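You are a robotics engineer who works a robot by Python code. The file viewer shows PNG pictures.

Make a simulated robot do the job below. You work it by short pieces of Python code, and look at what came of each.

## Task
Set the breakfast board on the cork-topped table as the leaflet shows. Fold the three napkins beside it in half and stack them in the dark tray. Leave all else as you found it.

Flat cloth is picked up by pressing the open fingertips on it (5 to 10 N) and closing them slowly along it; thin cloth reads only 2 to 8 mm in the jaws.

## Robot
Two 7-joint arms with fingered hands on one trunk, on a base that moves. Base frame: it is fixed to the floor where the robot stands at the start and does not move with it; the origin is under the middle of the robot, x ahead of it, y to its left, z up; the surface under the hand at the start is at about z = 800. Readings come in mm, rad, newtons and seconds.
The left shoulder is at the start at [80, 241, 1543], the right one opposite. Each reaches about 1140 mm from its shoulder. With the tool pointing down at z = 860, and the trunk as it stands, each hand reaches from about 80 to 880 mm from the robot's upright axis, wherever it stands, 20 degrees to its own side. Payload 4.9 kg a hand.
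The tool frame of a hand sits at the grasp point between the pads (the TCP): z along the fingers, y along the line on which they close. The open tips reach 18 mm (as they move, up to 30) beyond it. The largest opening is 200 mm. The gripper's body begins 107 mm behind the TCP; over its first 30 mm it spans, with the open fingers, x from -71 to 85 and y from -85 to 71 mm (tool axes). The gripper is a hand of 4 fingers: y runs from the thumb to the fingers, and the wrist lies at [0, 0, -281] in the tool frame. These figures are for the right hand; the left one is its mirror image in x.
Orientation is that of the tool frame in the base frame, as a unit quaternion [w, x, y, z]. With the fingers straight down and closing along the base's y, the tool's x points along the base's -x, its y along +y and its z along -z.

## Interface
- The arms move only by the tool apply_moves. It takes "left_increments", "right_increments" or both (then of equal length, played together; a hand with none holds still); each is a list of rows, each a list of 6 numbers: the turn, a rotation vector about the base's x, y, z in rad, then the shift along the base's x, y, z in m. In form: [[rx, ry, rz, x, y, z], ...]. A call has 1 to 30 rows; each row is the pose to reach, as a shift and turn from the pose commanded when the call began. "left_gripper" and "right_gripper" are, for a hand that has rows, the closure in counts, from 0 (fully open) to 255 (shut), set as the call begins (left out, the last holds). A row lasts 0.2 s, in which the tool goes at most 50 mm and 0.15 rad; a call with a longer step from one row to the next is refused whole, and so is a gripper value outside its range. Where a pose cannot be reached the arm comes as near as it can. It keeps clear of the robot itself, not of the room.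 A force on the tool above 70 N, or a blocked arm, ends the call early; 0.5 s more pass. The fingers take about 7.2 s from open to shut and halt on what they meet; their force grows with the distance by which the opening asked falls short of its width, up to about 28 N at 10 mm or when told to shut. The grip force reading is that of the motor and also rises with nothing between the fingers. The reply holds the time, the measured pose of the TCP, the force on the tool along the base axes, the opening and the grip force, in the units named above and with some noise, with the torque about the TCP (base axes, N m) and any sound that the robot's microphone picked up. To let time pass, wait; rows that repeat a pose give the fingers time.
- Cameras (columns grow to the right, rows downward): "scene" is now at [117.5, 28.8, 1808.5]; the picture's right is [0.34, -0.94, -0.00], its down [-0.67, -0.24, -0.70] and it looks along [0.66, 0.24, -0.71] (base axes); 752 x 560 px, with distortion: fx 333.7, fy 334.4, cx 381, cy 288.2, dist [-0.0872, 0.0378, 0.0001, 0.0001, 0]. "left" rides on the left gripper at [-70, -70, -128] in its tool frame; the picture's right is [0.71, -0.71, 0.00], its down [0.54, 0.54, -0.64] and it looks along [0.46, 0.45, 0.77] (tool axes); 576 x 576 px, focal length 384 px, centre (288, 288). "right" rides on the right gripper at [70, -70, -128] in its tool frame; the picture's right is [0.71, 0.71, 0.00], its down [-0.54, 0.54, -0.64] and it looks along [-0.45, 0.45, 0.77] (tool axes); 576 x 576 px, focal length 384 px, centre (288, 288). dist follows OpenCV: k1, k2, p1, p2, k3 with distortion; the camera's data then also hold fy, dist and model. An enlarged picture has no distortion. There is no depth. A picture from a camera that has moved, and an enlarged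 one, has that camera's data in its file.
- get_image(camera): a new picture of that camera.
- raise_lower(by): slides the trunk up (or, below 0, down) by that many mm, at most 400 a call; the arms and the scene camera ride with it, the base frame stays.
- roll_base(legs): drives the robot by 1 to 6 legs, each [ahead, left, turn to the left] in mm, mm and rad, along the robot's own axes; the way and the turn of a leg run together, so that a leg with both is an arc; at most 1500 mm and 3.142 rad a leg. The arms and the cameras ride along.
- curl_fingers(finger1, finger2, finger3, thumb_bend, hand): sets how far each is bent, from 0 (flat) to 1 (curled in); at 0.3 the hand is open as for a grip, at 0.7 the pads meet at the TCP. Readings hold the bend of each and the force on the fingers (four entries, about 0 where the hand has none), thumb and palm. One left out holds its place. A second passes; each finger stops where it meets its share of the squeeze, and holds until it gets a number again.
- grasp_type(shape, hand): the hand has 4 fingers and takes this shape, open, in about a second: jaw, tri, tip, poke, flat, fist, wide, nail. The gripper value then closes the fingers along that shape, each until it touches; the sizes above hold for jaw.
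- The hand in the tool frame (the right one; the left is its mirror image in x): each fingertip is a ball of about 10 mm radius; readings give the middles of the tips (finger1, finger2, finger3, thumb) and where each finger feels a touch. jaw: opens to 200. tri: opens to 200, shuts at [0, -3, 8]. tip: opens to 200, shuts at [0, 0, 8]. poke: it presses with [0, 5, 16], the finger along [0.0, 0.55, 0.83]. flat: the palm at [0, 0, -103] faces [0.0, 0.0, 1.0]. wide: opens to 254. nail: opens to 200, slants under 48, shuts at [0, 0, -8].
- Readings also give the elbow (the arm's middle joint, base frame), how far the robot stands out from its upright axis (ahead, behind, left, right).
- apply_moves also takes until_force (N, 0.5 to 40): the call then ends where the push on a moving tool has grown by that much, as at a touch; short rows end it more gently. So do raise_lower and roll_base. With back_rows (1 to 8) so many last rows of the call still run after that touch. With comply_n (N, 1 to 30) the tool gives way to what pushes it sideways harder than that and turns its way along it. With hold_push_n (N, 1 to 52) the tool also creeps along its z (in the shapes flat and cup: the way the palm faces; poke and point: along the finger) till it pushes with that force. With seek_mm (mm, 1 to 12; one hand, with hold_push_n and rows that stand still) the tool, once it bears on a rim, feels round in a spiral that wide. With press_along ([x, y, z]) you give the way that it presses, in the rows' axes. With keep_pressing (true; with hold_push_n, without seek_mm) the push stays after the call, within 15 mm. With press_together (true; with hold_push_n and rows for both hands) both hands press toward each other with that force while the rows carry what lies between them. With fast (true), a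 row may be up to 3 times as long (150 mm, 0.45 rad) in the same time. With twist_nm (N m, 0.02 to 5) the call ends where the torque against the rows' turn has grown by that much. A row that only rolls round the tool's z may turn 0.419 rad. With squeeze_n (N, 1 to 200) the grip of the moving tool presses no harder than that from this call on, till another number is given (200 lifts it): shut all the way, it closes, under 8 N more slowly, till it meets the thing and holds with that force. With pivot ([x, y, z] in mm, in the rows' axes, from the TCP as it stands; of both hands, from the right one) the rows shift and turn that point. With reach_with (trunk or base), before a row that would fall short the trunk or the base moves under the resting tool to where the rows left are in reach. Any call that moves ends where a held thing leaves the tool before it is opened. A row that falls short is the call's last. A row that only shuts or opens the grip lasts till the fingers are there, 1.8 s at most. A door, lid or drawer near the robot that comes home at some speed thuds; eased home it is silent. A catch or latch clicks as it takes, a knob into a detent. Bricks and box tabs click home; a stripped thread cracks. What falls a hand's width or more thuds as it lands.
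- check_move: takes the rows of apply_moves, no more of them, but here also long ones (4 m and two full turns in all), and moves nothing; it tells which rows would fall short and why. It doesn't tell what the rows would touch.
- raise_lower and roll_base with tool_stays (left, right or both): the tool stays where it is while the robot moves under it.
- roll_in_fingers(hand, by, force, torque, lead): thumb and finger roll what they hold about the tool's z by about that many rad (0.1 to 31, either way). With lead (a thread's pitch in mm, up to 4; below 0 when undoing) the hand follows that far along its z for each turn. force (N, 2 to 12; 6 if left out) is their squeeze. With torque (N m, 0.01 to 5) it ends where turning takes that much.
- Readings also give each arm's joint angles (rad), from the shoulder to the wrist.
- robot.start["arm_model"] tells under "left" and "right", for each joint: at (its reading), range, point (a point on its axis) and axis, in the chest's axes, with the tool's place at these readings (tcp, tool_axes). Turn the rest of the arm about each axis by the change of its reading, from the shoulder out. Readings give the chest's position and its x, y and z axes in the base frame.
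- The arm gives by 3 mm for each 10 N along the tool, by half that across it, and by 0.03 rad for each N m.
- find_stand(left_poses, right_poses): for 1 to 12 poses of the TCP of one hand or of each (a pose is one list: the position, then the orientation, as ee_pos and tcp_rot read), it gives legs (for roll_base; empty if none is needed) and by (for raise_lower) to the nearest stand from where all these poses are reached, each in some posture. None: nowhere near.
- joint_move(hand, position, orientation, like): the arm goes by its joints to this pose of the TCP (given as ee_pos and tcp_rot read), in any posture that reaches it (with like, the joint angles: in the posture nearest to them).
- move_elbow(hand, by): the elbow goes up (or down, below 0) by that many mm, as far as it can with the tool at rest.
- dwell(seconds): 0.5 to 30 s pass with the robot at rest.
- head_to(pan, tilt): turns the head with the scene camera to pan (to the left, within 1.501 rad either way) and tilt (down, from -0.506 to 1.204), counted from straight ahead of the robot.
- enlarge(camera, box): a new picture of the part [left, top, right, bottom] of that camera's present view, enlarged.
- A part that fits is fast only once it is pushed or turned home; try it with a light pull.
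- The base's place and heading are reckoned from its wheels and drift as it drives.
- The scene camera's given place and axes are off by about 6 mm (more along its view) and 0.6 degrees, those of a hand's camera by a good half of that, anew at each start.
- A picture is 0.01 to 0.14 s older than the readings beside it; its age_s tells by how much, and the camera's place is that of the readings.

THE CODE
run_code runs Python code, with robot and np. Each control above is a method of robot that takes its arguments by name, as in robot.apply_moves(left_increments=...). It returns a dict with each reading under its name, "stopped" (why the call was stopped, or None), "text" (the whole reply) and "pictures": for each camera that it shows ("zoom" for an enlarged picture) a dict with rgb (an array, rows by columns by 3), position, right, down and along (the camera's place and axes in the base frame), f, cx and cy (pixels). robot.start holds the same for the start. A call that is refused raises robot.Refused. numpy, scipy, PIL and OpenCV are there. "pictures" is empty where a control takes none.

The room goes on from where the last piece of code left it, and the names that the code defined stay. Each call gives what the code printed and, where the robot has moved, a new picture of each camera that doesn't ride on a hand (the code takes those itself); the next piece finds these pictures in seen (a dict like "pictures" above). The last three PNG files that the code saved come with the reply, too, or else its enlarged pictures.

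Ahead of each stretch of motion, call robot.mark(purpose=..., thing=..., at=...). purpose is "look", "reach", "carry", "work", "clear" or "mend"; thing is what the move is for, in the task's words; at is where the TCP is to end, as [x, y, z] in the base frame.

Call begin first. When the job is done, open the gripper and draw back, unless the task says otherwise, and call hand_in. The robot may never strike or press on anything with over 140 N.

Request:
begin()

```text
The code runs in /workdir/runs/start0.
t: 0.0
left_ee_pos: [515.4, 433.5, 951.5]
left_tcp_rot: [0.0, 0.001, 1.0, 0.0]
left_wrist_force: [0.0, 0.0, 0.0]
left_moment: [0.0, 0.0, 0.0]
left_gripper_width: 199.8
left_grasp_force: 0.0
left_shape: jaw
left_bend: [0.3, 0.3, 0.3, 0.3]
left_finger forces: [0.0, 0.1, 0.0, 0.0, 0.1, 0.1]
left_fingertips: [[-109.9, 0.6, 7.9], [-0.5, 110.1, 7.4], [109.6, 0.1, 8.5], [-0.4, -110.1, 8.4]]
left_joint angles: [-0.77, 0.721, 1.735, 1.913, -0.716, -1.721, 0.421]
left_elbow: [317.0, 68.0, 1203.0]
right_ee_pos: [584.7, -52.2, 953.6]
right_tcp_rot: [0.0, 0.0, 1.0, 0.0]
right_wrist_force: [0.0, 0.0, 0.0]
right_moment: [0.0, 0.0, 0.0]
right_gripper_width: 199.8
right_grasp_force: 0.1
right_shape: jaw
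right_bend: [0.3, 0.3, 0.3, 0.3]
right_finger forces: [0.0, 0.0, 0.0, 0.0, 0.1, 0.0]
right_fingertips: [[109.4, 0.1, 7.1], [-0.3, 108.8, 8.3], [-108.5, 0.3, 8.1], [-0.1, -110.1, 8.0]]
right_joint angles: [0.658, 0.719, -1.552, 1.747, 0.726, -1.714, -0.555]
right_elbow: [339.0, -389.0, 1208.0]
trunk travel left (down, up): [-561.0, 279.0]
robot x, y, heading: [0.2, -2.5, -0.004]
stands out: [700.0, 300.0, 560.0, 470.0]
chest position: [6.3, -0.2, 1543.1]
chest axes: [[1.0, -0.0001, -0.0041], [0.0001, 1.0, 0.0001], [0.0041, -0.0001, 1.0]]
head pan, tilt: [0.349, 0.789]
at 0 s; pictures: scene
```

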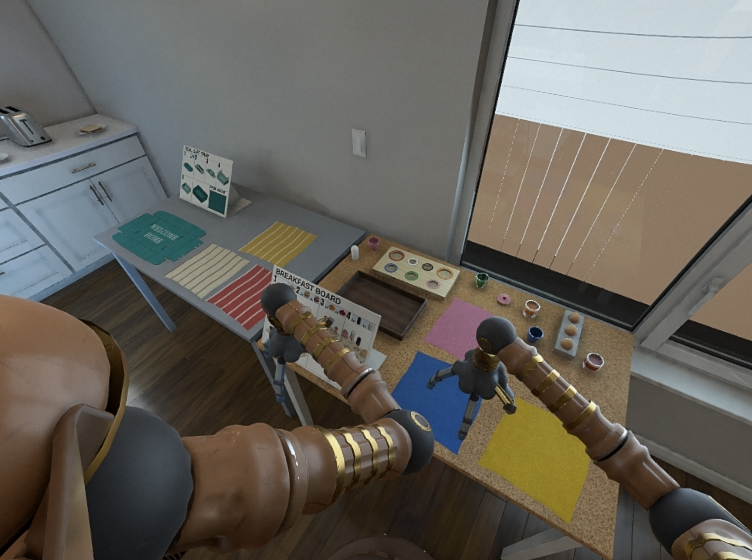

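```python
from PIL import Image
import cv2, json
print(robot.start.keys())
print(robot.start['arm_model'])
p=robot.start['pictures']['scene']
print({k:v for k,v in p.items() if k!='rgb'})
def save(p,name):
    Image.fromarray(p['rgb']).save(name)
r=robot.enlarge(camera='scene',box=[250,250,400,400]); z=r['pictures']['zoom']; print(z['rgb'].shape,{k:v for k,v in z.items() if k!='rgb'}); save(z,'a.png')
r=robot.enlarge(camera='scene',box=[335,210,485,330]); save(r['pictures']['zoom'],'b.png')
r=robot.enlarge(camera='scene',box=[465,260,625,390]); save(r['pictures']['zoom'],'c.png')
```

```text
dict_keys(['stopped', 'text', 't', 'left_ee_pos', 'left_tcp_rot', 'left_wrist_force', 'left_moment', 'left_gripper_width', 'left_grasp_force', 'left_shape', 'left_bend', 'left_finger forces', 'left_fingertips', 'left_joint angles', 'left_elbow', 'right_ee_pos', 'right_tcp_rot', 'right_wrist_force', 'right_moment', 'right_gripper_width', 'right_grasp_force', 'right_shape', 'right_bend', 'right_finger forces', 'right_fingertips', 'right_joint angles', 'right_elbow', 'trunk travel left (down, up)', 'robot x, y, heading', 'stands out', 'chest position', 'chest axes', 'head pan, tilt', 'pictures', 'arm_model'])
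{'left': {'at': [-0.77004, 0.721, 1.73486, 1.9134, -0.71628, -1.72089, 0.42132], 'range': [[-1.8675, 1.8675], [-1.15192, 2.16421], [-2.56563, 2.56563], [0.03491, 2.56563], [-2.86234, 2.86234], [-2.00713, 2.00713], [-3.00197, 3.00197]], 'point': [[73.3, 241.2, 110.7], [73.7, 241.2, 0.4], [137.7, 179.5, -100.1], [311.8, 68.4, -338.9], [392.2, 180.7, -349.5], [505.6, 433.8, -306.7], [506.1, 433.8, -376.7]], 'axis': [[-0.0041, 0.0001, 1.0], [-0.6962, -0.7178, -0.0027], [-0.477, 0.4597, 0.7491], [0.643, -0.3986, 0.654], [-0.4041, -0.9019, -0.1523], [0.9121, -0.4099, 0.0068], [-0.0074, 0.0002, 1.0]], 'slides': [False, False, False, False, False, False, False], 'tcp': [507.7, 433.8, -587.4], 'tool_axes': [[-1.0, 0.0009, -0.0074], [0.0009, 1.0, -0.0002], [0.0074, -0.0002, -1.0]]}, 'right': {'at': [0.65747, 0.7196, -1.55142, 1.74777, 0.72606, -1.71426, -0.55467], 'range': [[-1.8675, 1.8675], [-1.15192, 2.16421], [-2.56563, 2.56563], [0.03491, 2.56563], [-2.86234, 2.86234], [-2.00713, 2.00713], [-3.00197, 3.00197]], 'point': [[73.3, -240.7, 110.8], [73.7, -240.7, 0.5], [144.1, -294.8, -100.1], [334.2, -388.5, -334.2], [428.8, -288.1, -345.3], [574.9, -51.9, -304.0], [575.4, -51.9, -374.0]], 'axis': [[0.0041, -0.0001, -1.0], [-0.6111, -0.7915, -0.0024], [0.5248, -0.4029, -0.7499], [0.5807, -0.4747, 0.6614], [0.5203, 0.8412, 0.147], [0.85, -0.5268, 0.0063], [0.0075, 0.0002, -1.0]], 'slides': [False, False, False, False, False, False, False], 'tcp': [577.0, -51.9, -584.7], 'tool_axes': [[-1.0, 0.0002, -0.0075], [0.0002, 1.0, 0.0002], [0.0075, 0.0002, -1.0]]}}
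{'position': array([ 117.5,   28.8, 1808.5]), 'right': array([ 0.3412, -0.94  , -0.0015]), 'down': array([-0.6698, -0.242 , -0.702 ]), 'along': array([ 0.6595,  0.2406, -0.7121]), 'f': 333.7, 'cx': 381.0, 'cy': 288.2, 'fy': 334.4, 'dist': array([-0.0872,  0.0378,  0.0001,  0.0001,  0.    ]), 'model': 'radial', 'age_s': 0.048}
(561, 752, 3) {'position': array([ 117.5,   28.8, 1808.5]), 'right': array([ 0.3412, -0.94  , -0.0015]), 'down': array([-0.6698, -0.242 , -0.702 ]), 'along': array([ 0.6595,  0.2406, -0.7121]), 'f': 1225.3, 'cx': 586.5, 'cy': 142.0, 'age_s': 0.048}
at 0 s; pictures: a.png, b.png, c.png
```

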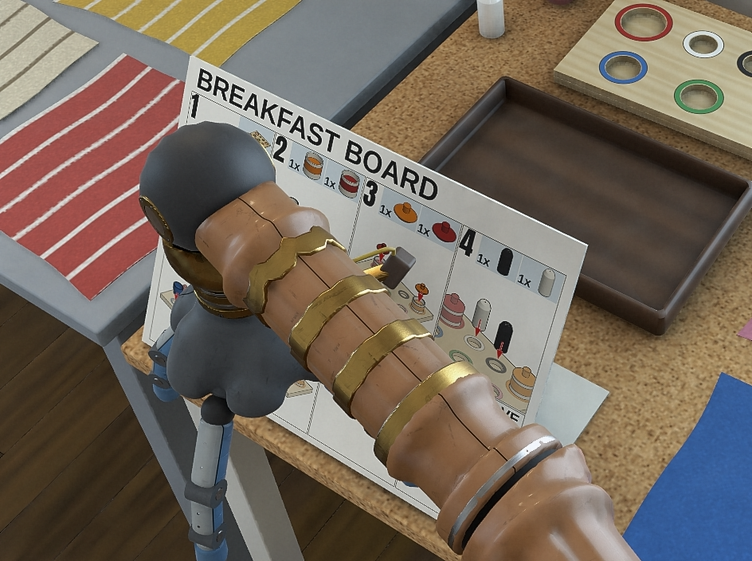

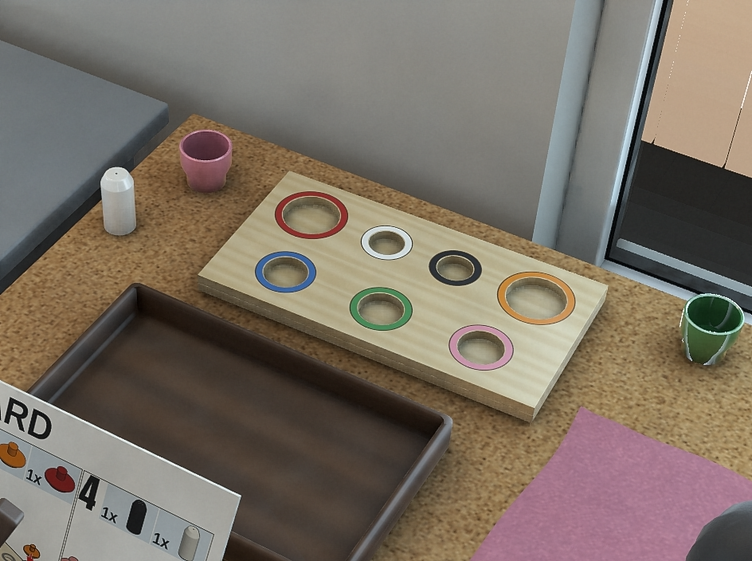

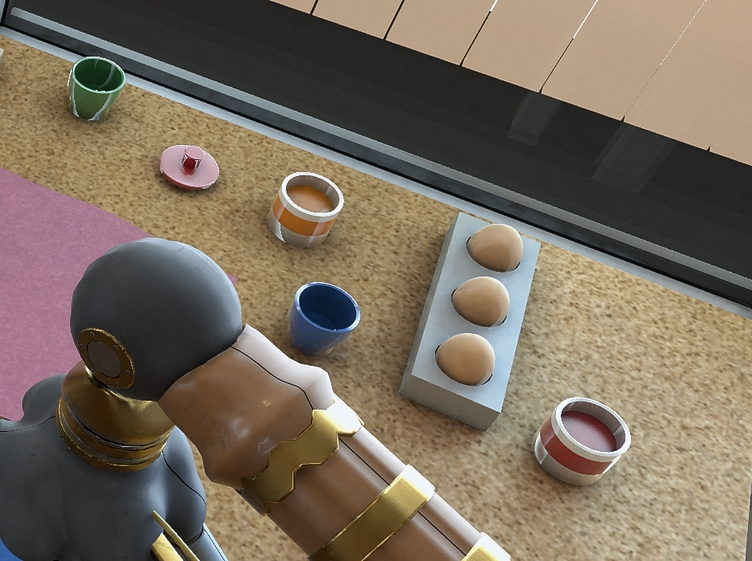

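```python
for c in ['left','right']:
    r=robot.get_image(camera=c); p=r['pictures'][c]; print({k:v for k,v in p.items() if k!='rgb'}); save(p,c+'.png')
r=robot.enlarge(camera='scene',box=[370,280,650,540]); save(r['pictures']['zoom'],'c.png')
```

```text
{'position': array([ 584.9,  363.9, 1080. ]), 'right': array([-7.072e-01, -7.070e-01, -6.000e-04]), 'down': array([-0.5408,  0.5404,  0.6446]), 'along': array([-0.4555,  0.4562, -0.7646]), 'f': 384.3, 'cx': 288.0, 'cy': 288.0, 'age_s': 0.041}
{'position': array([ 514.8, -122.4, 1081.7]), 'right': array([-0.7074,  0.7068,  0.0022]), 'down': array([0.5417, 0.5402, 0.6439]), 'along': array([ 0.4539,  0.4567, -0.7651]), 'f': 384.3, 'cx': 288.0, 'cy': 288.0, 'age_s': 0.02}
at 0 s; pictures: left.png, right.png, c.png
```

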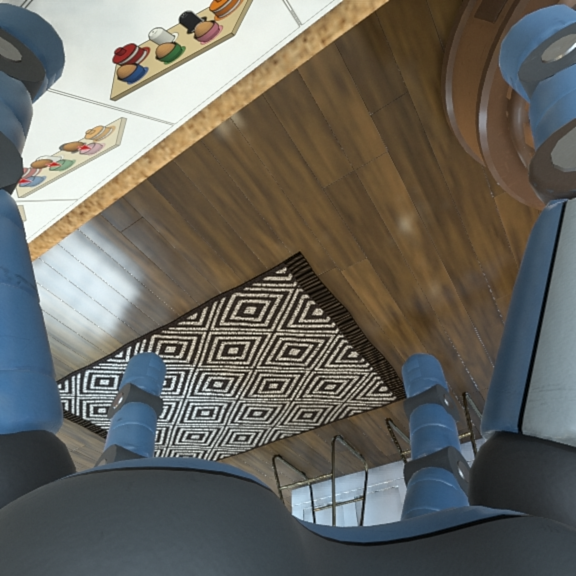

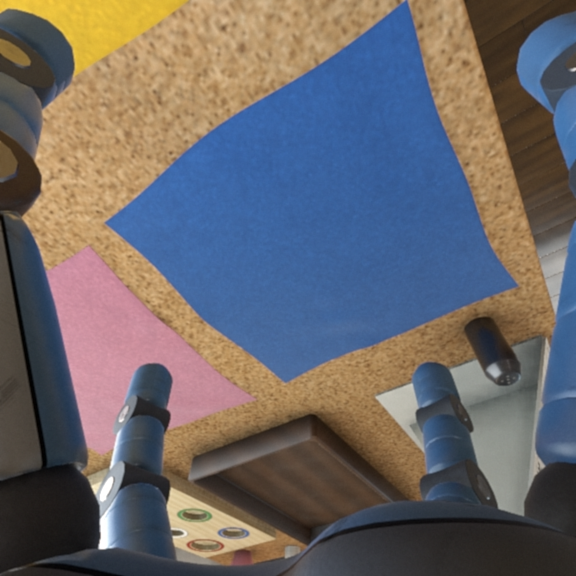

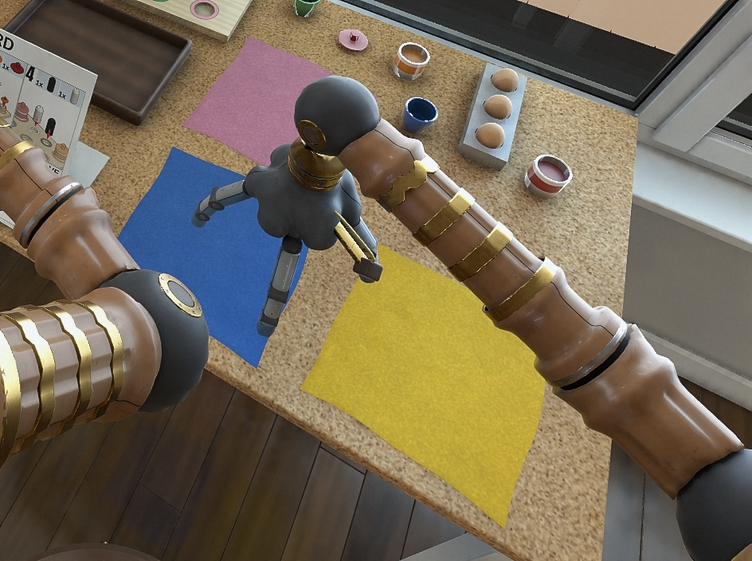

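```python
from scipy.spatial.transform import Rotation as Rot
def ray(p,u,v):
    fy=p.get('fy',p['f'])
    if 'dist' in p and p['dist'] is not None:
        K=np.array([[p['f'],0,p['cx']],[0,fy,p['cy']],[0,0,1.]])
        xy=cv2.undistortPointsIter(np.array([[[u,v]]],float),K,np.array(p['dist'],float),None,None,(3,100,1e-9))[0,0]
    else: xy=[(u-p['cx'])/p['f'],(v-p['cy'])/fy]
    d=xy[0]*np.array(p['right'])+xy[1]*np.array(p['down'])+np.array(p['along'])
    return np.array(p['position'],float),d/np.linalg.norm(d)
def hit(p,u,v,z=800):
    o,d=ray(p,u,v); return o+d*(z-o[2])/d[2]
def proj(p,X):
    X=np.atleast_2d(np.array(X,float))-p['position']
    x=X@p['right']/(X@p['along']); y=X@p['down']/(X@p['along'])
    if 'dist' in p and p['dist'] is not None:
        k=p['dist']; r2=x*x+y*y; s=1+k[0]*r2+k[1]*r2*r2+k[4]*r2**3
        x,y=x*s+2*k[2]*x*y+k[3]*(r2+2*x*x),y*s+k[2]*(r2+2*y*y)+2*k[3]*x*y
    return np.stack([p['f']*x+p['cx'],p.get('fy',p['f'])*y+p['cy']],1)
def tri(*obs):
    A=np.zeros((3,3));b=np.zeros(3);R=[]
    for p,u,v in obs:
        o,d=ray(p,u,v);M=np.eye(3)-np.outer(d,d);A+=M;b+=M@o;R.append((o,M))
    X=np.linalg.solve(A,b)
    return X,[round(float(np.linalg.norm(M@(X-o))),1) for o,M in R]
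np.set_printoptions(precision=1,suppress=True,linewidth=150)
S0=robot.start['pictures']['scene']
R0=p
for n,(u,v) in dict(tabNL=(256,343),tabFL=(373,233),tabFR=(634,336),tabNR=(612,560),pinkcup=(375,249),salt=(355,260),green=(481,287),lid=(504,300),orange=(531,314),blue=(535,338),red=(593,368),egg1=(574,318),egg3=(567,344),
   trayFL=(359,271),trayFR=(427,300),trayNR=(402,339),boardNL=(372,272),boardFL=(393,246),boardFR=(461,270),boardNR=(443,300),leafTL=(275,266),leafTR=(381,316)).items():
    print(n,hit(S0,u,v))
for u,v in [(409,1),(517,287),(285,382),(105,222),(89,243),(256,399),(480,330)]:
    print(u,v,hit(R0,u,v))
print(tri((R0,285,382),(S0,418,350)))
def topview(p,z=800,x0=300,x1=1200,y0=-650,y1=750,s=1.0):
    xs=np.arange(x1,x0,-1/s); ys=np.arange(y1,y0,-1/s)
    Y,X=np.meshgrid(ys,xs)
    uv=proj(p,np.stack([X.ravel(),Y.ravel(),np.full(X.size,z)],1)).astype(np.float32)
    return cv2.remap(p['rgb'],uv[:,0].reshape(X.shape),uv[:,1].reshape(X.shape),cv2.INTER_CUBIC)
Image.fromarray(topview(S0)).save('top.png')
```

```text
tabNL [627.2 707.7 800. ]
tabFL [1407.3  542.   800. ]
tabFR [1140.2 -634.7  800. ]
tabNR [ 374.9 -470.9  800. ]
pinkcup [1289.8  486.7  800. ]
salt [1182.7  545.4  800. ]
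green [1204.   -31.4  800. ]
lid [1160.3 -133.2  800. ]
orange [1119.5 -244.6  800. ]
blue [1001.7 -264.5  800. ]
red [ 934.9 -468.5  800. ]
egg1 [1156.7 -412.3  800. ]
egg3 [1013.2 -381.3  800. ]
trayFL [1119.4  498.9  800. ]
trayFR [1051.9  168.7  800. ]
trayNR [830.4 206.7 800. ]
boardNL [1133.   441.8  800. ]
boardFL [1341.2  412.7  800. ]
boardFR [1282.1   69.7  800. ]
boardNR [1074.2  106.6  800. ]
leafTL [1020.4  875.7  800. ]
leafTR [907.8 317.4 800. ]
409 1 [475.6 -60.  800. ]
517 287 [526.2 200.2 800. ]
285 382 [789.2 148.  800. ]
105 222 [ 739.  -113.6  800. ]
89 243 [ 768.1 -113.2  800. ]
256 399 [840.2 146.9 800. ]
480 330 [579.6 230.5 800. ]
(array([787.1, 138.1, 812. ]), [7.2, 7.2])
at 0 s; pictures: top.png
```

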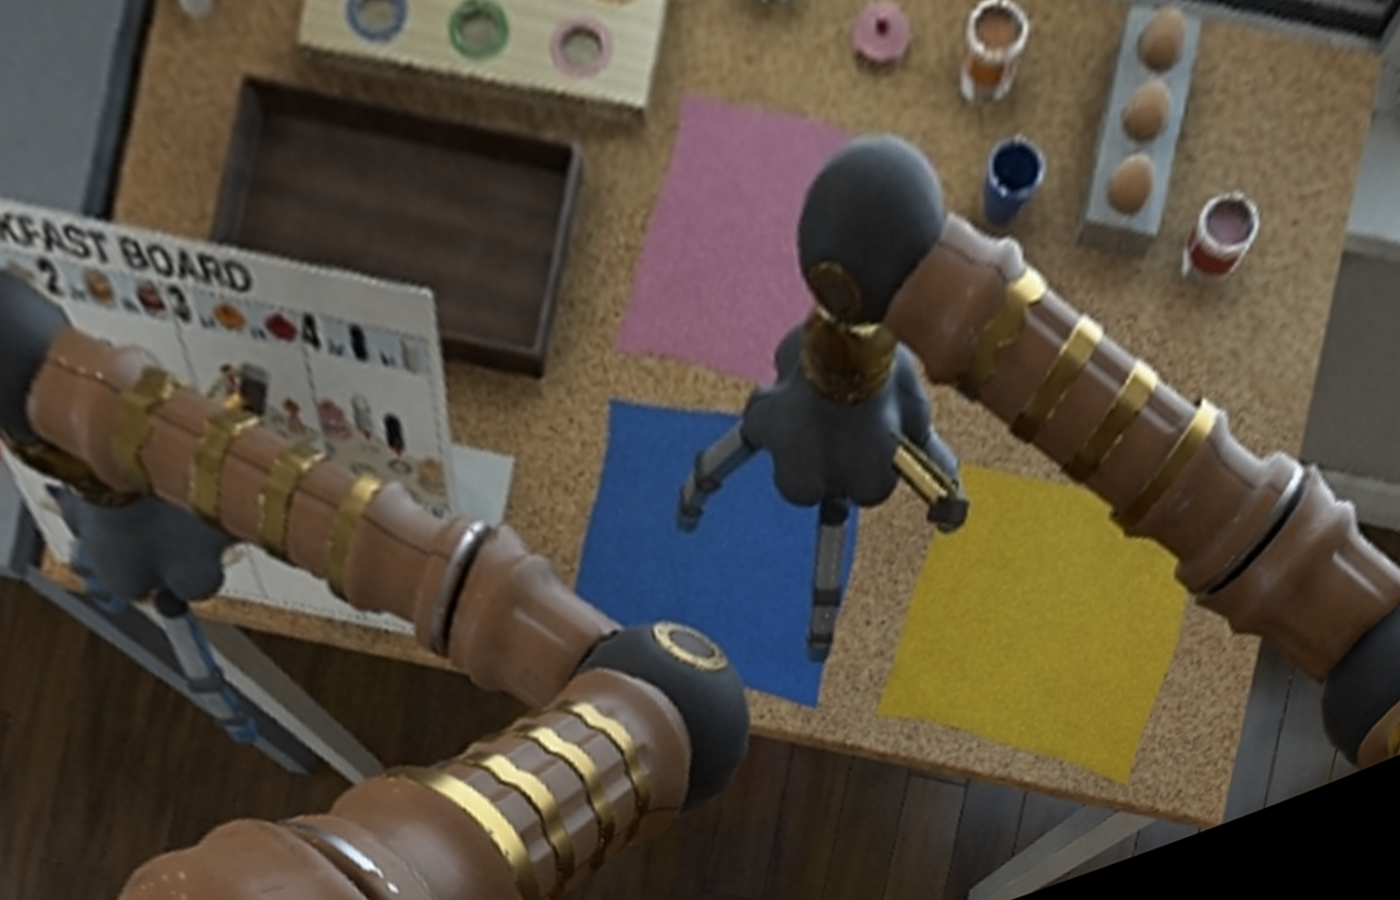

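```python
from scipy.optimize import least_squares
AM=robot.start['arm_model']
def fk_chest(hand,q,full=False):
    m=AM[hand]; R=np.eye(3); t=np.zeros(3); pts=[]
    for i in range(7):
        a=np.array(m['axis'][i],float);a/=np.linalg.norm(a); p0=np.array(m['point'][i],float)
        pts.append(R@p0+t)
        Ri=Rot.from_rotvec(a*(q[i]-m['at'][i])).as_matrix()
        t=R@(p0-Ri@p0)+t; R=R@Ri
    P=R@np.array(m['tcp'])+t; T=R@np.array(m['tool_axes']).T
    return (P,T,np.array(pts)) if full else (P,T)
def chest(st): return np.array(st['chest position'],float),np.array(st['chest axes'],float).T
def fk(hand,q,C):
    c,A=C; P,T,pts=fk_chest(hand,q,True); return c+A@P,A@T,c+pts@A.T
def q2R(q): return Rot.from_quat([q[1],q[2],q[3],q[0]]).as_matrix()
def R2q(R):
    x=Rot.from_matrix(R).as_quat(); return [float(x[3]),float(x[0]),float(x[1]),float(x[2])]
def ik(hand,P,T,C,q0,w=1e-2,fix=None):
    rg=np.array(AM[hand]['range']); q0=np.clip(np.array(q0,float),rg[:,0]+1e-3,rg[:,1]-1e-3)
    def f(q):
        p,t,_=fk(hand,q,C)
        e=[(p-P)/100,Rot.from_matrix(t@T.T).as_rotvec()*3,w*(q-q0)]
        if fix is not None: e.append([10*(q[fix[0]]-fix[1])])
        return np.concatenate(e)
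    s=least_squares(f,q0,bounds=(rg[:,0],rg[:,1]))
    p,t,pts=fk(hand,s.x,C)
    return s.x,np.linalg.norm(p-P),pts
st=robot.start; C0=chest(st)
np.set_printoptions(precision=2,suppress=True,linewidth=150)
for h in ['left','right']:
    print(fk(h,st[h+'_joint angles'],C0)[0], fk_chest(h,np.zeros(7),True))
q=np.array(st['left_joint angles']);P=np.array(st['left_ee_pos']);T=q2R(st['left_tcp_rot'])
for q0 in np.arange(-0.8,1.8,0.2):
    q,e,pts=ik('left',P,T,C0,q,fix=(0,q0)); print(q,round(e,1),pts[3])
q=np.array(st['right_joint angles']);
print(ik('left',P,T,C0,q))
```

```text
[511.68 433.46 953.5 ] (array([   78.47,   241.01, -1140.27]), array([[-0.,  1.,  0.],
       [ 1.,  0., -0.],
       [-0.,  0., -1.]]), array([[  73.3 ,  241.2 ,  110.7 ],
       [  73.71,  241.16,    0.4 ],
       [  74.28,  241.13, -133.77],
       [ 116.93,  241.06, -446.6 ],
       [  76.  ,  241.05, -578.94],
       [  77.24,  241.05, -859.56],
       [  77.54,  241.07, -929.56]]))
[580.63 -52.29 955.45] (array([   78.47,  -240.87, -1140.27]), array([[-0.,  1.,  0.],
       [ 1.,  0., -0.],
       [-0.,  0., -1.]]), array([[  73.3 , -240.7 ,  110.8 ],
       [  73.7 , -240.73,    0.5 ],
       [  74.28, -240.79, -133.68],
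       [ 117.02, -240.85, -446.55],
       [  76.16, -240.8 , -578.78],
       [  77.35, -240.85, -859.56],
       [  77.62, -240.84, -929.56]]))
[-0.8   0.49  1.57  1.9  -0.52 -1.86  0.63] 0.6 [ 256.84  118.24 1149.08]
[-0.6   0.19  1.14  1.9  -0.19 -1.97  0.96] 0.0 [ 186.18  213.81 1107.71]
[-0.4   0.14  0.89  1.9  -0.12 -1.98  1.03] 0.0 [ 173.58  236.31 1104.01]
[-0.2   0.11  0.67  1.9  -0.08 -1.99  1.07] 0.0 [ 166.86  249.36 1102.69]
[-0.    0.1   0.45  1.9  -0.05 -1.99  1.1 ] 0.0 [ 162.28  258.76 1102.09]
[ 0.2   0.09  0.23  1.9  -0.02 -1.99  1.13] 0.0 [ 158.66  266.5  1101.81]
[ 0.4   0.09  0.02  1.9  -0.   -1.99  1.15] 0.0 [ 155.47  273.55 1101.71]
[ 0.6   0.09 -0.2   1.9   0.02 -1.99  1.17] 0.0 [ 152.41  280.59 1101.77]
[ 0.8   0.1  -0.41  1.9   0.04 -1.99  1.2 ] 0.0 [ 149.18  288.28 1102.01]
[ 1.    0.11 -0.63  1.9   0.07 -1.99  1.22] 0.0 [ 145.44  297.58 1102.54]
[ 1.2   0.13 -0.85  1.9   0.11 -1.99  1.26] 0.0 [ 140.59  310.38 1103.68]
[ 1.4   0.18 -1.1   1.9   0.17 -1.98  1.33] 0.0 [ 133.16  332.02 1106.68]
[ 1.6   0.34 -1.42  1.9   0.36 -1.93  1.52] 0.0 [ 116.49  397.41 1123.85]
(array([ 1.23,  0.14, -0.89,  1.9 ,  0.12, -1.98,  1.27]), np.float64(0.00293887172011083), array([[  80.08,  240.98, 1653.52],
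       [  80.09,  240.93, 1543.22],
       [  86.34,  258.4 , 1410.33],
       [ 139.76,  312.67, 1103.93],
       [ 269.81,  357.8 , 1119.34],
       [ 515.36,  433.44, 1232.21],
       [ 515.36,  433.46, 1162.21]]))
at 0 s; pictures: none, as the robot has not moved
```

```python
L0=robot.get_image(camera='left')['pictures']['left']
th=-0.21
U=np.array([np.cos(th),np.sin(th),0]);V=np.array([-np.sin(th),np.cos(th),0])
def uv(X): X=np.array(X); return np.array([X@U,X@V,X[2]])
def B(u,v,z): return U*u+V*v+np.array([0,0,z])
for px in [(28,247),(340,0),(30,262),(385,0)]:
    print(px,uv(hit(L0,*px)))
za=robot.enlarge(camera='scene',box=[250,250,400,400])['pictures']['zoom']
for n,px in dict(BL=(142,340),Bmid=(270,415),Bmid2=(438,515),TL=(191,56),TR=(588,245),baseR=(609,391),tabc=(122,347)).items():
    print(n,[uv(hit(za,*px,z)) for z in ([800] if n[0]!='T' else [1000,1050,1100])])
```

```text
(28, 247) [461.26 771.77 800.  ]
(340, 0) [466.25 461.25 800.  ]
(30, 262) [450.51 785.03 800.  ]
(385, 0) [451.95 439.21 800.  ]
BL [array([481.77, 810.19, 800.  ])]
Bmid [array([484.53, 642.87, 800.  ])]
Bmid2 [array([486.55, 446.03, 800.  ])]
TL [array([ 678.15,  874.16, 1000.  ]), array([ 642.95,  823.36, 1050.  ]), array([ 607.74,  772.55, 1100.  ])]
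TR [array([ 680.  ,  409.27, 1000.  ]), array([ 644.68,  387.22, 1050.  ]), array([ 609.37,  365.17, 1100.  ])]
baseR [array([677.25, 383.89, 800.  ])]
tabc [array([465.25, 820.78, 800.  ])]
at 0 s; pictures: 009_zoom.png
```

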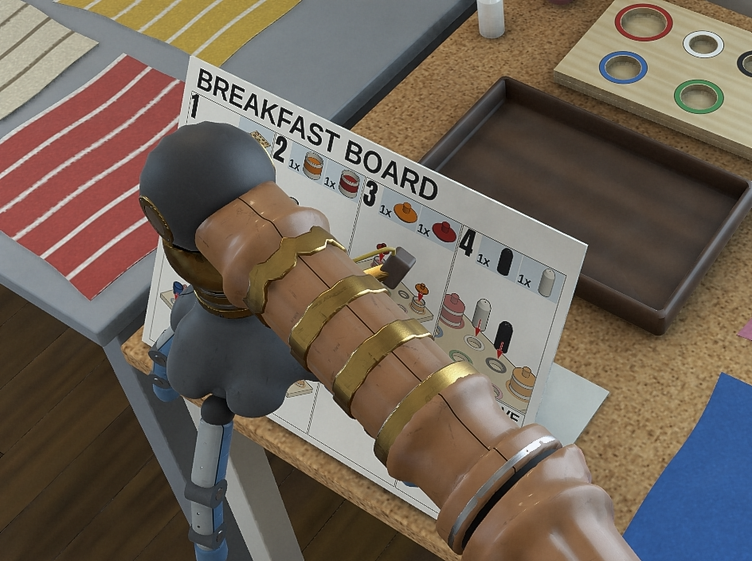

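```python
r=robot.enlarge(camera='left',box=[400,0,576,230]); save(r['pictures']['zoom'],'a.png')
r=robot.enlarge(camera='scene',box=[200,380,640,560]); z=r['pictures']['zoom']; save(z,'b.png')
for px in [(445,100),(470,185),(515,205),(472,100),(490,160)]:
    print(px,[ (zz,hit(L0,*px,zz)[:2],round(np.linalg.norm(hit(L0,*px,zz)[:2]))) for zz in (0,100,200,300)])
print([hit(S0,380,535,zz) for zz in (0,100,200,300,400)])
dn=[0,0,1,0]
for P in [B(1180,620,850),B(1184,221,830),B(1012,-262,830)]:
    print(robot.find_stand(right_poses=[list(P)+dn]))
print(robot.find_stand(right_poses=[list(P)+dn for P in [B(1180,620,850),B(1184,221,830),B(1012,-262,830),B(1150,-160,850)]]))
```

```text
(445, 100) [(0, array([105.13, 266.92]), 287), (100, array([149.55, 275.9 ]), 314), (200, array([193.97, 284.88]), 345), (300, array([238.4 , 293.86]), 378)]
(470, 185) [(0, array([-158.57,  336.87]), 372), (100, array([-89.73, 339.38]), 351), (200, array([-20.89, 341.88]), 343), (300, array([ 47.95, 344.38]), 348)]
(515, 205) [(0, array([-318.63,  270.58]), 418), (100, array([-234.97,  279.22]), 365), (200, array([-151.31,  287.86]), 325), (300, array([-67.65, 296.5 ]), 304)]
(472, 100) [(0, array([ 55.47, 217.26]), 224), (100, array([104.49, 230.84]), 253), (200, array([153.51, 244.42]), 289), (300, array([202.53, 257.99]), 328)]
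(490, 160) [(0, array([-128.51,  258.71]), 289), (100, array([-62.46, 268.45]), 276), (200, array([  3.6 , 278.19]), 278), (300, array([ 69.66, 287.93]), 296)]
[array([326.53, 112.56,   0.  ]), array([314.97, 107.93, 100.  ]), array([303.41, 103.3 , 200.  ]), array([291.85,  98.67, 300.  ]), array([280.29,  94.04, 400.  ])]
{'stopped': None, 'text': 'legs: [[450.0, 300.0, 0.0], [0.0, 0.0, 0.524]]\nby: -300.0', 'legs': [[450.0, 300.0, 0.0], [0.0, 0.0, 0.524]], 'by': -300.0, 'pictures': {}}
{'stopped': None, 'text': 'legs: [[450.0, 150.0, 0.0]]\nby: -300.0', 'legs': [[450.0, 150.0, 0.0]], 'by': -300.0, 'pictures': {}}
{'stopped': None, 'text': 'legs: [[225.0, -75.0, 0.0]]\nby: -200.0', 'legs': [[225.0, -75.0, 0.0]], 'by': -200.0, 'pictures': {}}
{'stopped': None, 'text': 'legs: [[450.0, 300.0, 0.0], [0.0, 0.0, 0.524]]\nby: -300.0', 'legs': [[450.0, 300.0, 0.0], [0.0, 0.0, 0.524]], 'by': -300.0, 'pictures': {}}
at 0 s; pictures: scene, a.png, b.png
```

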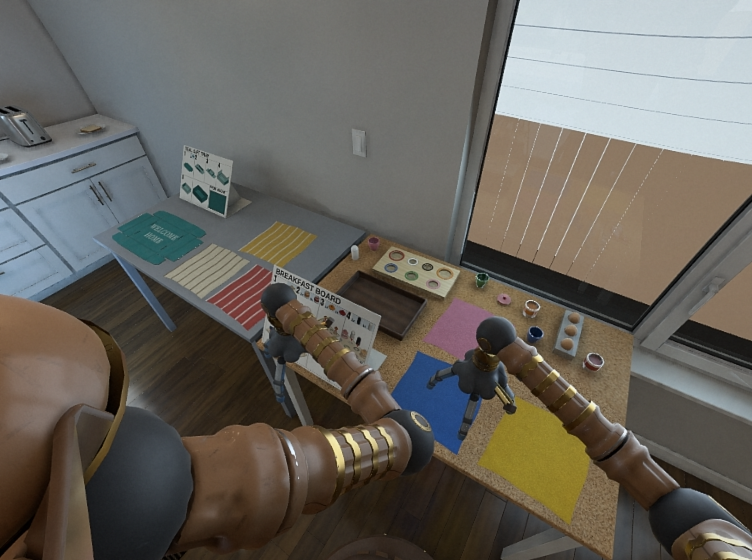

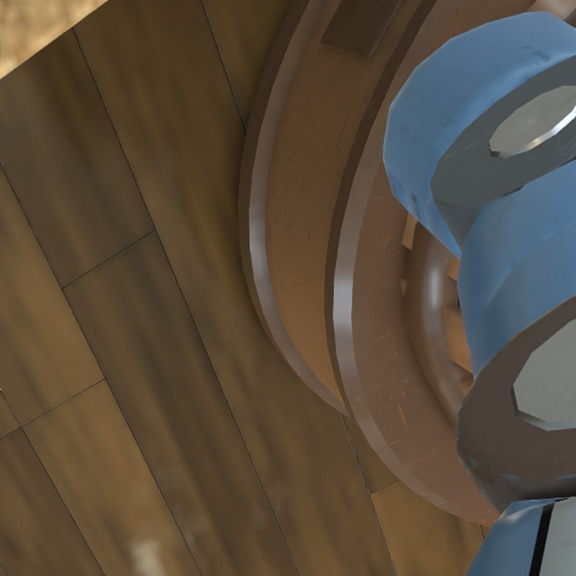

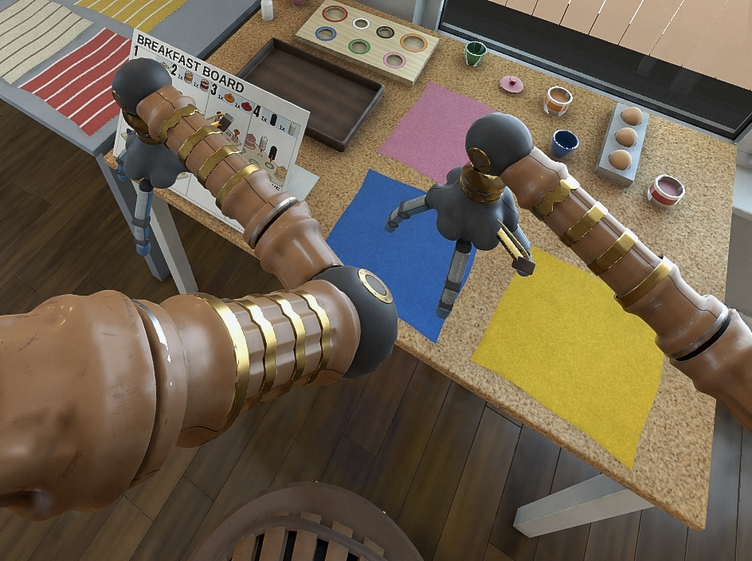

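```python
def Rdown(yaw=0.0):
    return Rot.from_rotvec([0,0,yaw]).as_matrix()@np.diag([-1.,1,-1])
qL=np.array(st['left_joint angles'])
for yaw in [0,np.pi/2,np.pi]:
  for seed in [[0.6,0.3,-1.2,1.7,0.5,-1.6,0.5],[0.3,-0.2,0,1.7,0,-1.6,1.1],[0.3,-0.2,0,1.7,0,-1.6,-1]]:
    P=np.array([200,560,880.])
    q,e,pts=ik('left',P,Rdown(yaw),C0,seed)
    print(yaw,q,round(e,1),pts[3])
q,e,pts=ik('left',P,Rdown(0),C0,[0.6,0.3,-1.2,1.7,0.5,-1.6,0.5])
for s in np.linspace(0,1,11):
    p_,t_,pts=fk('left',qL+(q-qL)*s,C0); print(round(s,1),p_,uv(p_),t_[:,2],pts[3])
```

```text
0 [ 1.32 -0.25 -0.09  2.07 -0.02 -1.82  0.33] 0.0 [  66.61  171.88 1099.68]
0 [ 0.53 -0.3   0.53  2.07  0.15 -1.8   0.56] 0.0 [ -14.73  209.29 1105.39]
0 [ 0.92 -0.26  0.24  2.07  0.06 -1.82  0.44] 0.0 [  26.96  187.73 1100.47]
1.5707963267948966 [ 1.87  1.49 -2.57  2.05  0.91 -0.82 -2.65] 13.7 [ -27.89  671.33 1474.06]
1.5707963267948966 [ 0.83 -0.26  0.3   2.07  0.08 -1.81  2.04] 0.0 [  18.72  191.61 1101.08]
1.5707963267948966 [-0.83 -1.15  0.79  2.08  0.74 -1.22 -3.  ] 8.7 [-165.03  554.34 1334.79]
3.141592653589793 [ 1.87  1.49 -2.57  2.05  0.91 -0.82 -1.08] 13.7 [ -27.9   671.33 1474.09]
3.141592653589793 [-0.8  -1.15  0.82  2.07  0.79 -1.21 -1.53] 0.0 [-176.    545.84 1335.38]
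3.141592653589793 [ 0.05 -0.44  0.83  2.07  0.33 -1.75 -2.34] 0.0 [ -87.47  262.84 1127.12]
0.0 [511.68 433.46 953.5 ] [410.08 530.6  953.5 ] [ 0. -0. -1.] [ 316.72   68.21 1202.92]
0.1 [506.49 541.25 992.87] [382.53 634.94 992.87] [ 0.06  0.13 -0.99] [ 323.86  136.65 1180.81]
0.2 [ 479.07  629.01 1025.76] [ 337.42  715.06 1025.76] [ 0.07  0.24 -0.97] [ 311.9   199.11 1160.91]
0.3 [ 437.44  694.19 1047.3 ] [ 283.12  770.13 1047.3 ] [ 0.06  0.32 -0.94] [ 283.99  250.52 1143.23]
0.4 [ 388.08  736.5  1054.36] [ 226.02  801.22 1054.36] [ 0.02  0.37 -0.93] [ 244.51  287.01 1127.88]
0.5 [ 335.95  756.47 1045.9 ] [ 170.88  809.89 1045.9 ] [-0.02  0.39 -0.92] [ 198.73  306.13 1115.03]
0.6 [ 285.32  754.63 1023.13] [ 121.74  797.53 1023.13] [-0.06  0.37 -0.93] [ 152.41  307.06 1104.96]
0.7 [240.74 731.52 989.39] [ 82.96 765.64 989.39] [-0.09  0.32 -0.95] [ 111.31  290.73 1098.  ]
0.8 [207.67 688.56 949.88] [ 59.57 716.72 949.88] [-0.09  0.23 -0.97] [  80.69  259.78 1094.53]
0.9 [192.22 629.23 911.06] [ 56.83 655.47 911.06] [-0.06  0.12 -0.99] [  64.84  218.37 1094.96]
1.0 [200. 560. 880.] [ 78.87 589.39 880.  ] [-0. -0. -1.] [  66.61  171.88 1099.68]
at 0 s; pictures: none, as the robot has not moved
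```

```python
P=np.array([300,600,930.])
for yaw in [0,-0.8]:
  for q0 in [1.2,1.5,1.7]:
    q,e,pts=ik('left',P,Rdown(yaw),C0,[q0,0.5,-1.3,1.8,0.5,-1.7,0.5],fix=(0,q0))
    print(yaw,q,round(e,1),pts[3])
q,e,pts=ik('left',P,Rdown(0),C0,[1.7,0.5,-1.3,1.8,0.5,-1.7,0.5],fix=(0,1.7))
for s in np.linspace(0,1,11):
    p_,t_,pts=fk('left',qL+(q-qL)*s,C0); print(round(s,1),p_,uv(p_),t_[:,2],pts[3])
print(robot.check_move(left_increments=[[0,0,0]+list((P-np.array(st['left_ee_pos']))/1000)])['text'])
```

```text
0 [ 1.2  -0.04 -0.17  2.   -0.01 -1.95  0.54] 0.0 [  94.66  258.62 1094.72]
0 [ 1.5  -0.05 -0.46  2.   -0.02 -1.95  0.52] 0.0 [  99.68  255.62 1094.8 ]
0 [ 1.7  -0.05 -0.65  2.   -0.03 -1.95  0.51] 0.0 [ 103.92  253.15 1094.93]
-0.8 [ 1.2  -0.04 -0.17  2.   -0.01 -1.95 -0.26] 0.0 [  94.66  258.65 1094.72]
-0.8 [ 1.5  -0.05 -0.46  2.   -0.02 -1.95 -0.28] 0.0 [  99.69  255.65 1094.8 ]
-0.8 [ 1.7  -0.05 -0.65  2.   -0.03 -1.95 -0.29] 0.0 [ 103.91  253.19 1094.93]
0.0 [511.68 433.46 953.5 ] [410.08 530.6  953.5 ] [ 0. -0. -1.] [ 316.72   68.21 1202.92]
0.1 [ 526.69  542.82 1010.23] [ 401.96  640.69 1010.23] [ 0.08  0.13 -0.99] [ 335.26  141.34 1187.41]
0.2 [ 514.14  632.88 1058.36] [ 370.91  726.15 1058.36] [ 0.12  0.24 -0.96] [ 331.95  210.41 1172.71]
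0.3 [ 484.23  699.89 1091.09] [ 327.69  785.46 1091.09] [ 0.11  0.33 -0.94] [ 310.15  269.41 1158.63]
0.4 [ 444.98  743.74 1104.45] [ 280.16  820.16 1104.45] [ 0.07  0.39 -0.92] [ 274.73  313.75 1145.13]
0.5 [ 401.99  765.55 1097.68] [ 233.58  832.54 1097.68] [ 0.03  0.41 -0.91] [ 231.54  340.65 1132.38]
0.6 [ 359.7   766.28 1073.3 ] [ 192.06  824.43 1073.3 ] [-0.02  0.38 -0.92] [ 186.93  349.28 1120.71]
0.7 [ 322.76  746.79 1036.64] [ 159.99  797.67 1036.64] [-0.05  0.32 -0.94] [ 147.11  340.87 1110.56]
0.8 [296.79 709.05 995.05] [142.46 755.34 995.05] [-0.07  0.23 -0.97] [ 117.57  318.6  1102.49]
0.9 [287.72 657.56 956.82] [144.33 703.09 956.82] [-0.05  0.12 -0.99] [ 102.43  287.34 1097.09]
1.0 [300. 600. 930.] [168.34 649.36 930.  ] [-0. -0. -1.] [ 103.92  253.15 1094.93]
every row is in reach
left fingertips at the last pose, as now bent (base frame): [[409.0, 600.0, 923.0], [299.0, 710.0, 923.0], [189.0, 600.0, 923.0], [299.0, 490.0, 923.0]]
at 0 s; pictures: scene
```

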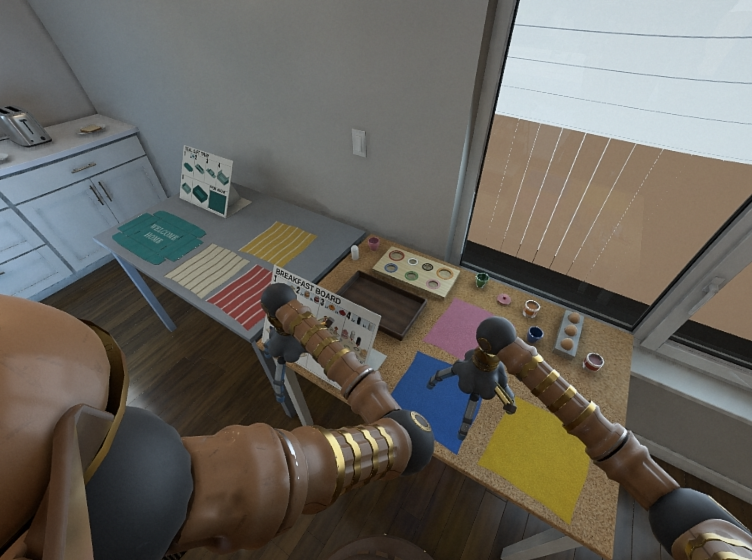

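```python
P=np.array([300,590,890.])
q,e,pts=ik('left',P,Rdown(0),C0,[0.9,0.0,0.1,1.9,0.0,-1.85,0.5],fix=(0,0.9)); print(q,pts[3])
robot.mark(purpose='look',thing='leaflet',at=P.tolist())
st=robot.joint_move(hand='left',position=P.tolist(),orientation=R2q(Rdown(0)),like=q.tolist())
print(st['text'])
r=robot.enlarge(camera='scene',box=[252,258,392,408]); save(r['pictures']['zoom'],'a.png')
```

```text
[ 0.9  -0.08  0.1   1.94  0.01 -1.86  0.57] [  79.54  246.92 1094.17]
t: 7.6
left_ee_pos: [300.2, 590.4, 890.3]
left_tcp_rot: [-0.001, -0.001, 1.0, -0.001]
left_wrist_force: [0.7, 0.1, 0.5]
left_moment: [0.15, 0.21, -0.12]
left_gripper_width: 199.8
left_grasp_force: 0.0
left_shape: jaw
left_bend: [0.3, 0.3, 0.3, 0.3]
left_finger forces: [0.0, 0.1, 0.1, 0.1, 0.0, 0.0]
left_fingertips: [[-109.9, 0.6, 7.9], [-0.5, 110.1, 7.4], [109.6, 0.1, 8.5], [-0.4, -110.1, 8.4]]
left_joint angles: [0.808, -0.086, 0.192, 1.944, 0.017, -1.859, 0.578]
left_elbow: [76.0, 248.0, 1095.0]
right_ee_pos: [584.7, -51.4, 953.4]
right_tcp_rot: [-0.001, 0.0, 1.0, 0.0]
right_wrist_force: [-0.2, 0.9, -0.8]
right_moment: [-0.09, -0.14, 0.01]
right_gripper_width: 199.8
right_grasp_force: 0.1
right_shape: jaw
right_bend: [0.3, 0.3, 0.3, 0.3]
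right_finger forces: [0.0, 0.0, 0.1, 0.1, 0.0, 0.1]
right_fingertips: [[109.4, 0.1, 7.1], [-0.3, 108.8, 8.3], [-108.5, 0.3, 8.1], [-0.1, -110.1, 8.0]]
right_joint angles: [0.654, 0.721, -1.55, 1.742, 0.728, -1.712, -0.557]
right_elbow: [340.0, -388.0, 1208.0]
trunk travel left (down, up): [-561.0, 279.0]
robot x, y, heading: [0.2, -2.5, -0.004]
stands out: [700.0, 300.0, 710.0, 470.0]
chest position: [4.4, 1.1, 1543.5]
chest axes: [[1.0, -0.0001, -0.0029], [0.0001, 1.0, -0.0007], [0.0029, 0.0007, 1.0]]
head pan, tilt: [0.349, 0.789]
at 8 s; pictures: scene, a.png
```

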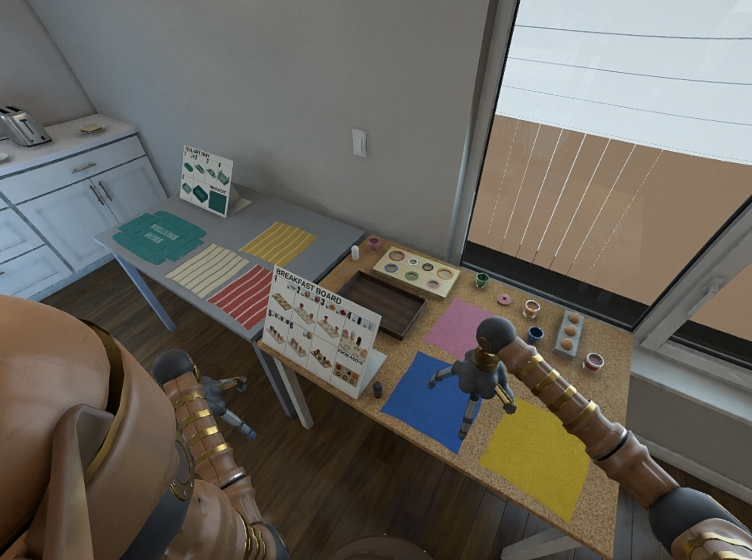

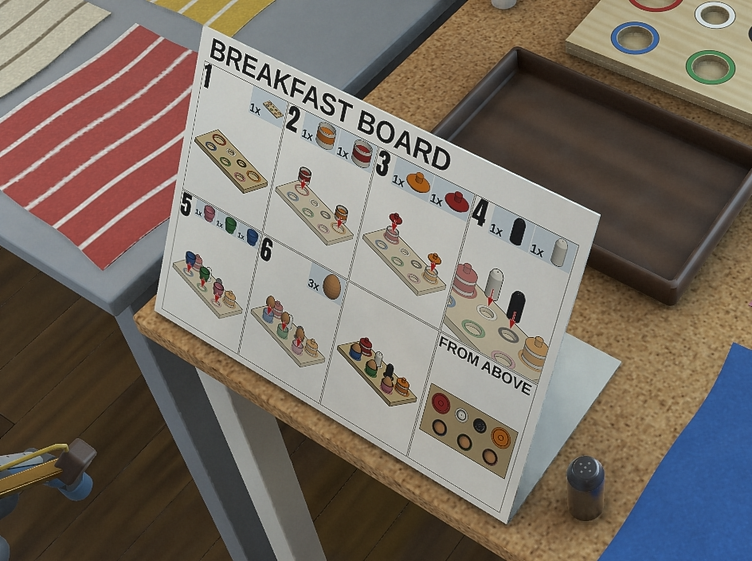

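```python
S1=seen['scene']
zs=[]
for box in [[262,272,330,345],[310,290,380,365],[260,305,330,380],[300,330,372,400]]:
    zs.append(robot.enlarge(camera='scene',box=box)['pictures']['zoom'])
# rectify leaflet from the zooms
za=robot.enlarge(camera='scene',box=[252,258,392,408])['pictures']['zoom']
src=np.float32([[203,26],[601,215],[508,524],[154,312]]); W,H=1500,1060
Hm=cv2.getPerspectiveTransform(np.float32([[0,0],[W,0],[W,H],[0,H]]),src)
gx,gy=np.meshgrid(np.arange(W),np.arange(H)); pp=cv2.perspectiveTransform(np.stack([gx,gy],-1).reshape(-1,1,2).astype(np.float32),Hm)[:,0]
D=((pp[:,0:1]-za['cx'])/za['f'])*za['right']+((pp[:,1:2]-za['cy'])/za['f'])*za['down']+za['along']
X=za['position']+D*1000
out=cv2.remap(za['rgb'],pp[:,0].reshape(H,W),pp[:,1].reshape(H,W),cv2.INTER_CUBIC)
for z in zs:
    w=proj(z,X).astype(np.float32); h_,w_=z['rgb'].shape[:2]
    m=((w[:,0]>2)&(w[:,0]<w_-3)&(w[:,1]>2)&(w[:,1]<h_-3)).reshape(H,W)
    o=cv2.remap(z['rgb'],w[:,0].reshape(H,W),w[:,1].reshape(H,W),cv2.INTER_CUBIC); out[m]=o[m]
Image.fromarray(out).save('a.png')
r=robot.enlarge(camera='scene',box=[250,220,650,540]); save(r['pictures']['zoom'],'b.png')
```

```text
at 8 s; pictures: a.png, b.png
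```

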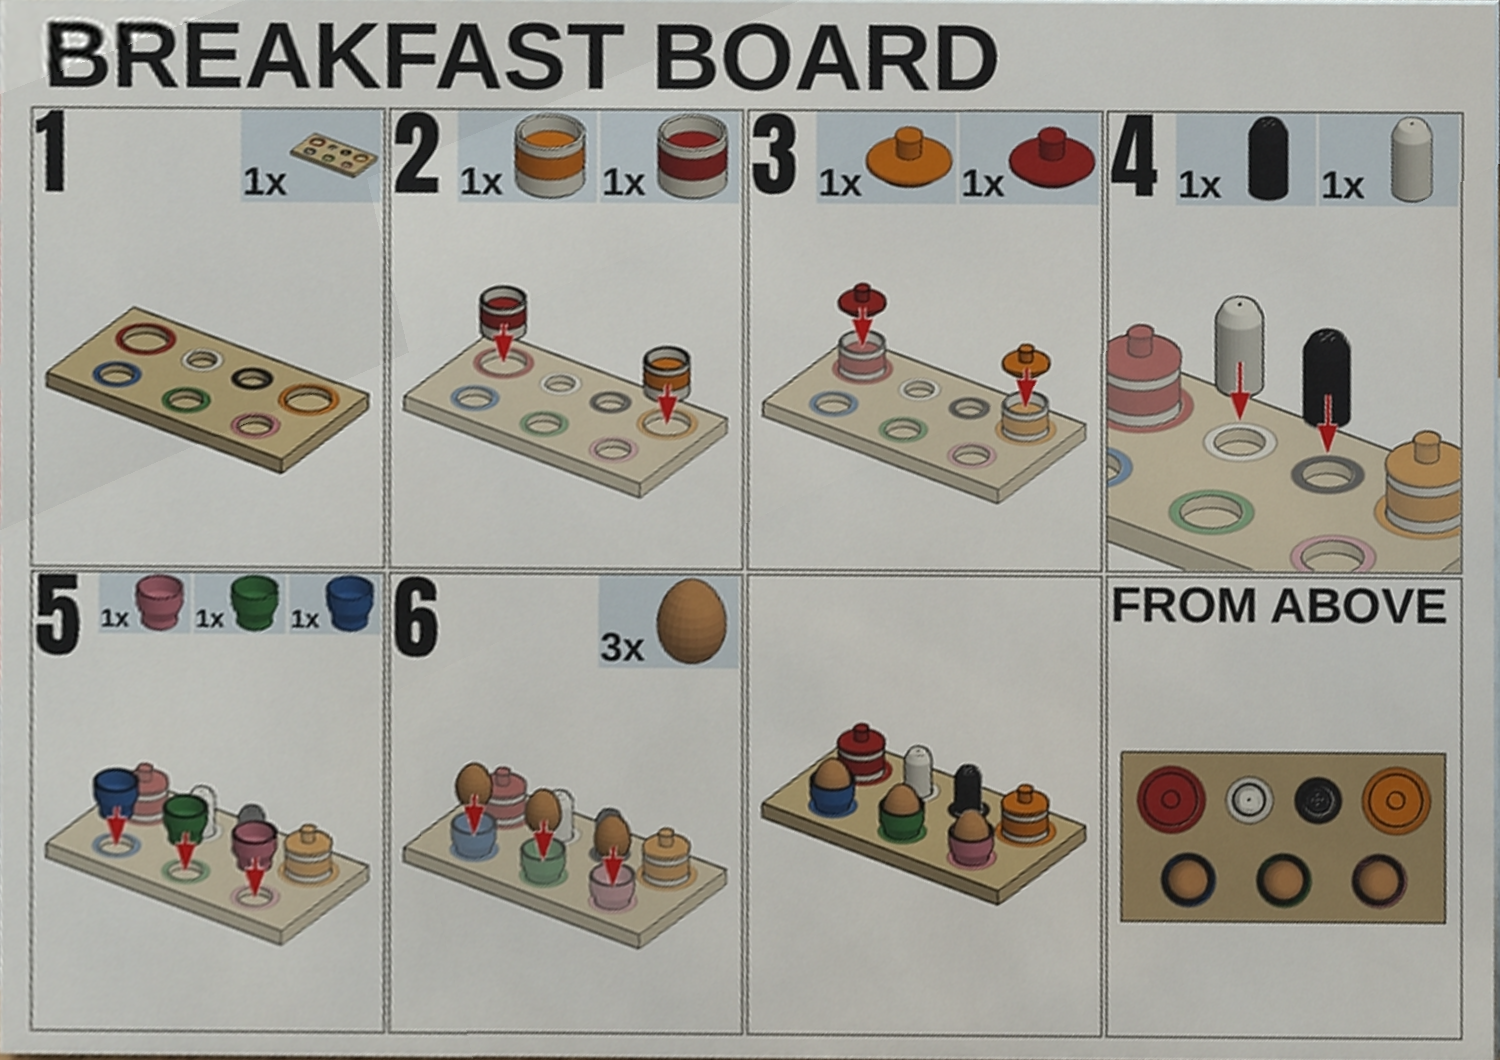

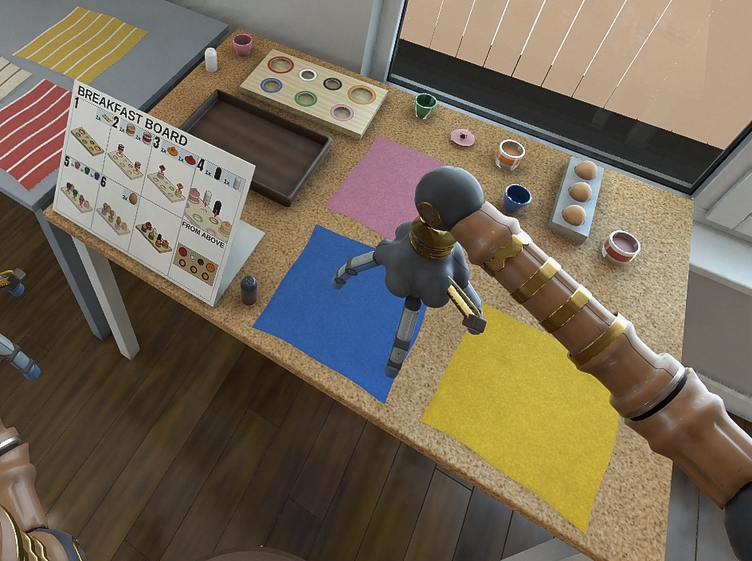

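```python
robot.mark(purpose='look',thing='table edge',at=st['right_ee_pos'])
st=robot.head_to(pan=-0.2,tilt=1.15)
p=robot.get_image(camera='scene')['pictures']['scene']; print({k:v for k,v in p.items() if k!='rgb'})
S2=p
```

```text
{'position': array([  95.8,  -11.1, 1782.1]), 'right': array([-0.2 , -0.98,  0.  ]), 'down': array([-0.9 ,  0.18, -0.41]), 'along': array([ 0.4 , -0.08, -0.91]), 'f': 333.7, 'cx': 381.0, 'cy': 288.2, 'fy': 334.4, 'dist': array([-0.09,  0.04,  0.  ,  0.  ,  0.  ]), 'model': 'radial', 'age_s': 0.033}
at 9 s; pictures: scene
```

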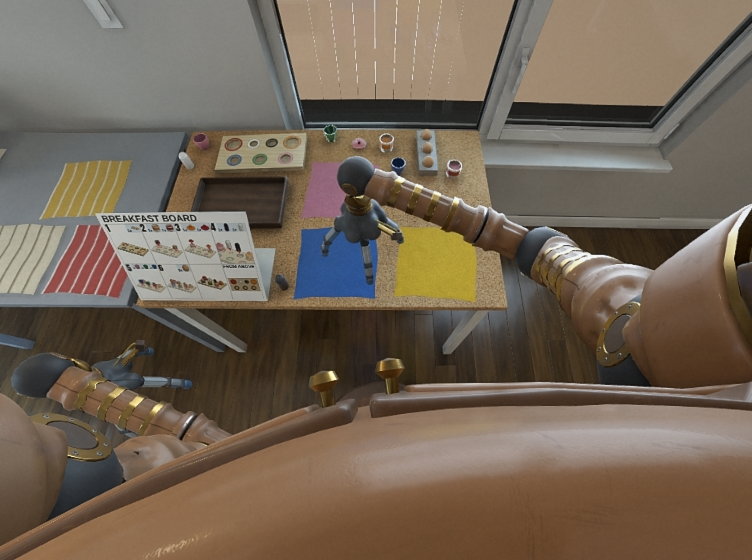

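```python
def zoom(cam,box): return robot.enlarge(camera=cam,box=[int(b) for b in box])['pictures']['zoom']
Za=zoom('scene',[170,115,320,195]); Zb=zoom('scene',[315,110,475,200]); Zc=zoom('scene',[240,180,520,320])
save(Za,'a.png');save(Zb,'b.png');save(Zc,'c.png')
```

```text
at 9 s; pictures: a.png, b.png, c.png
```

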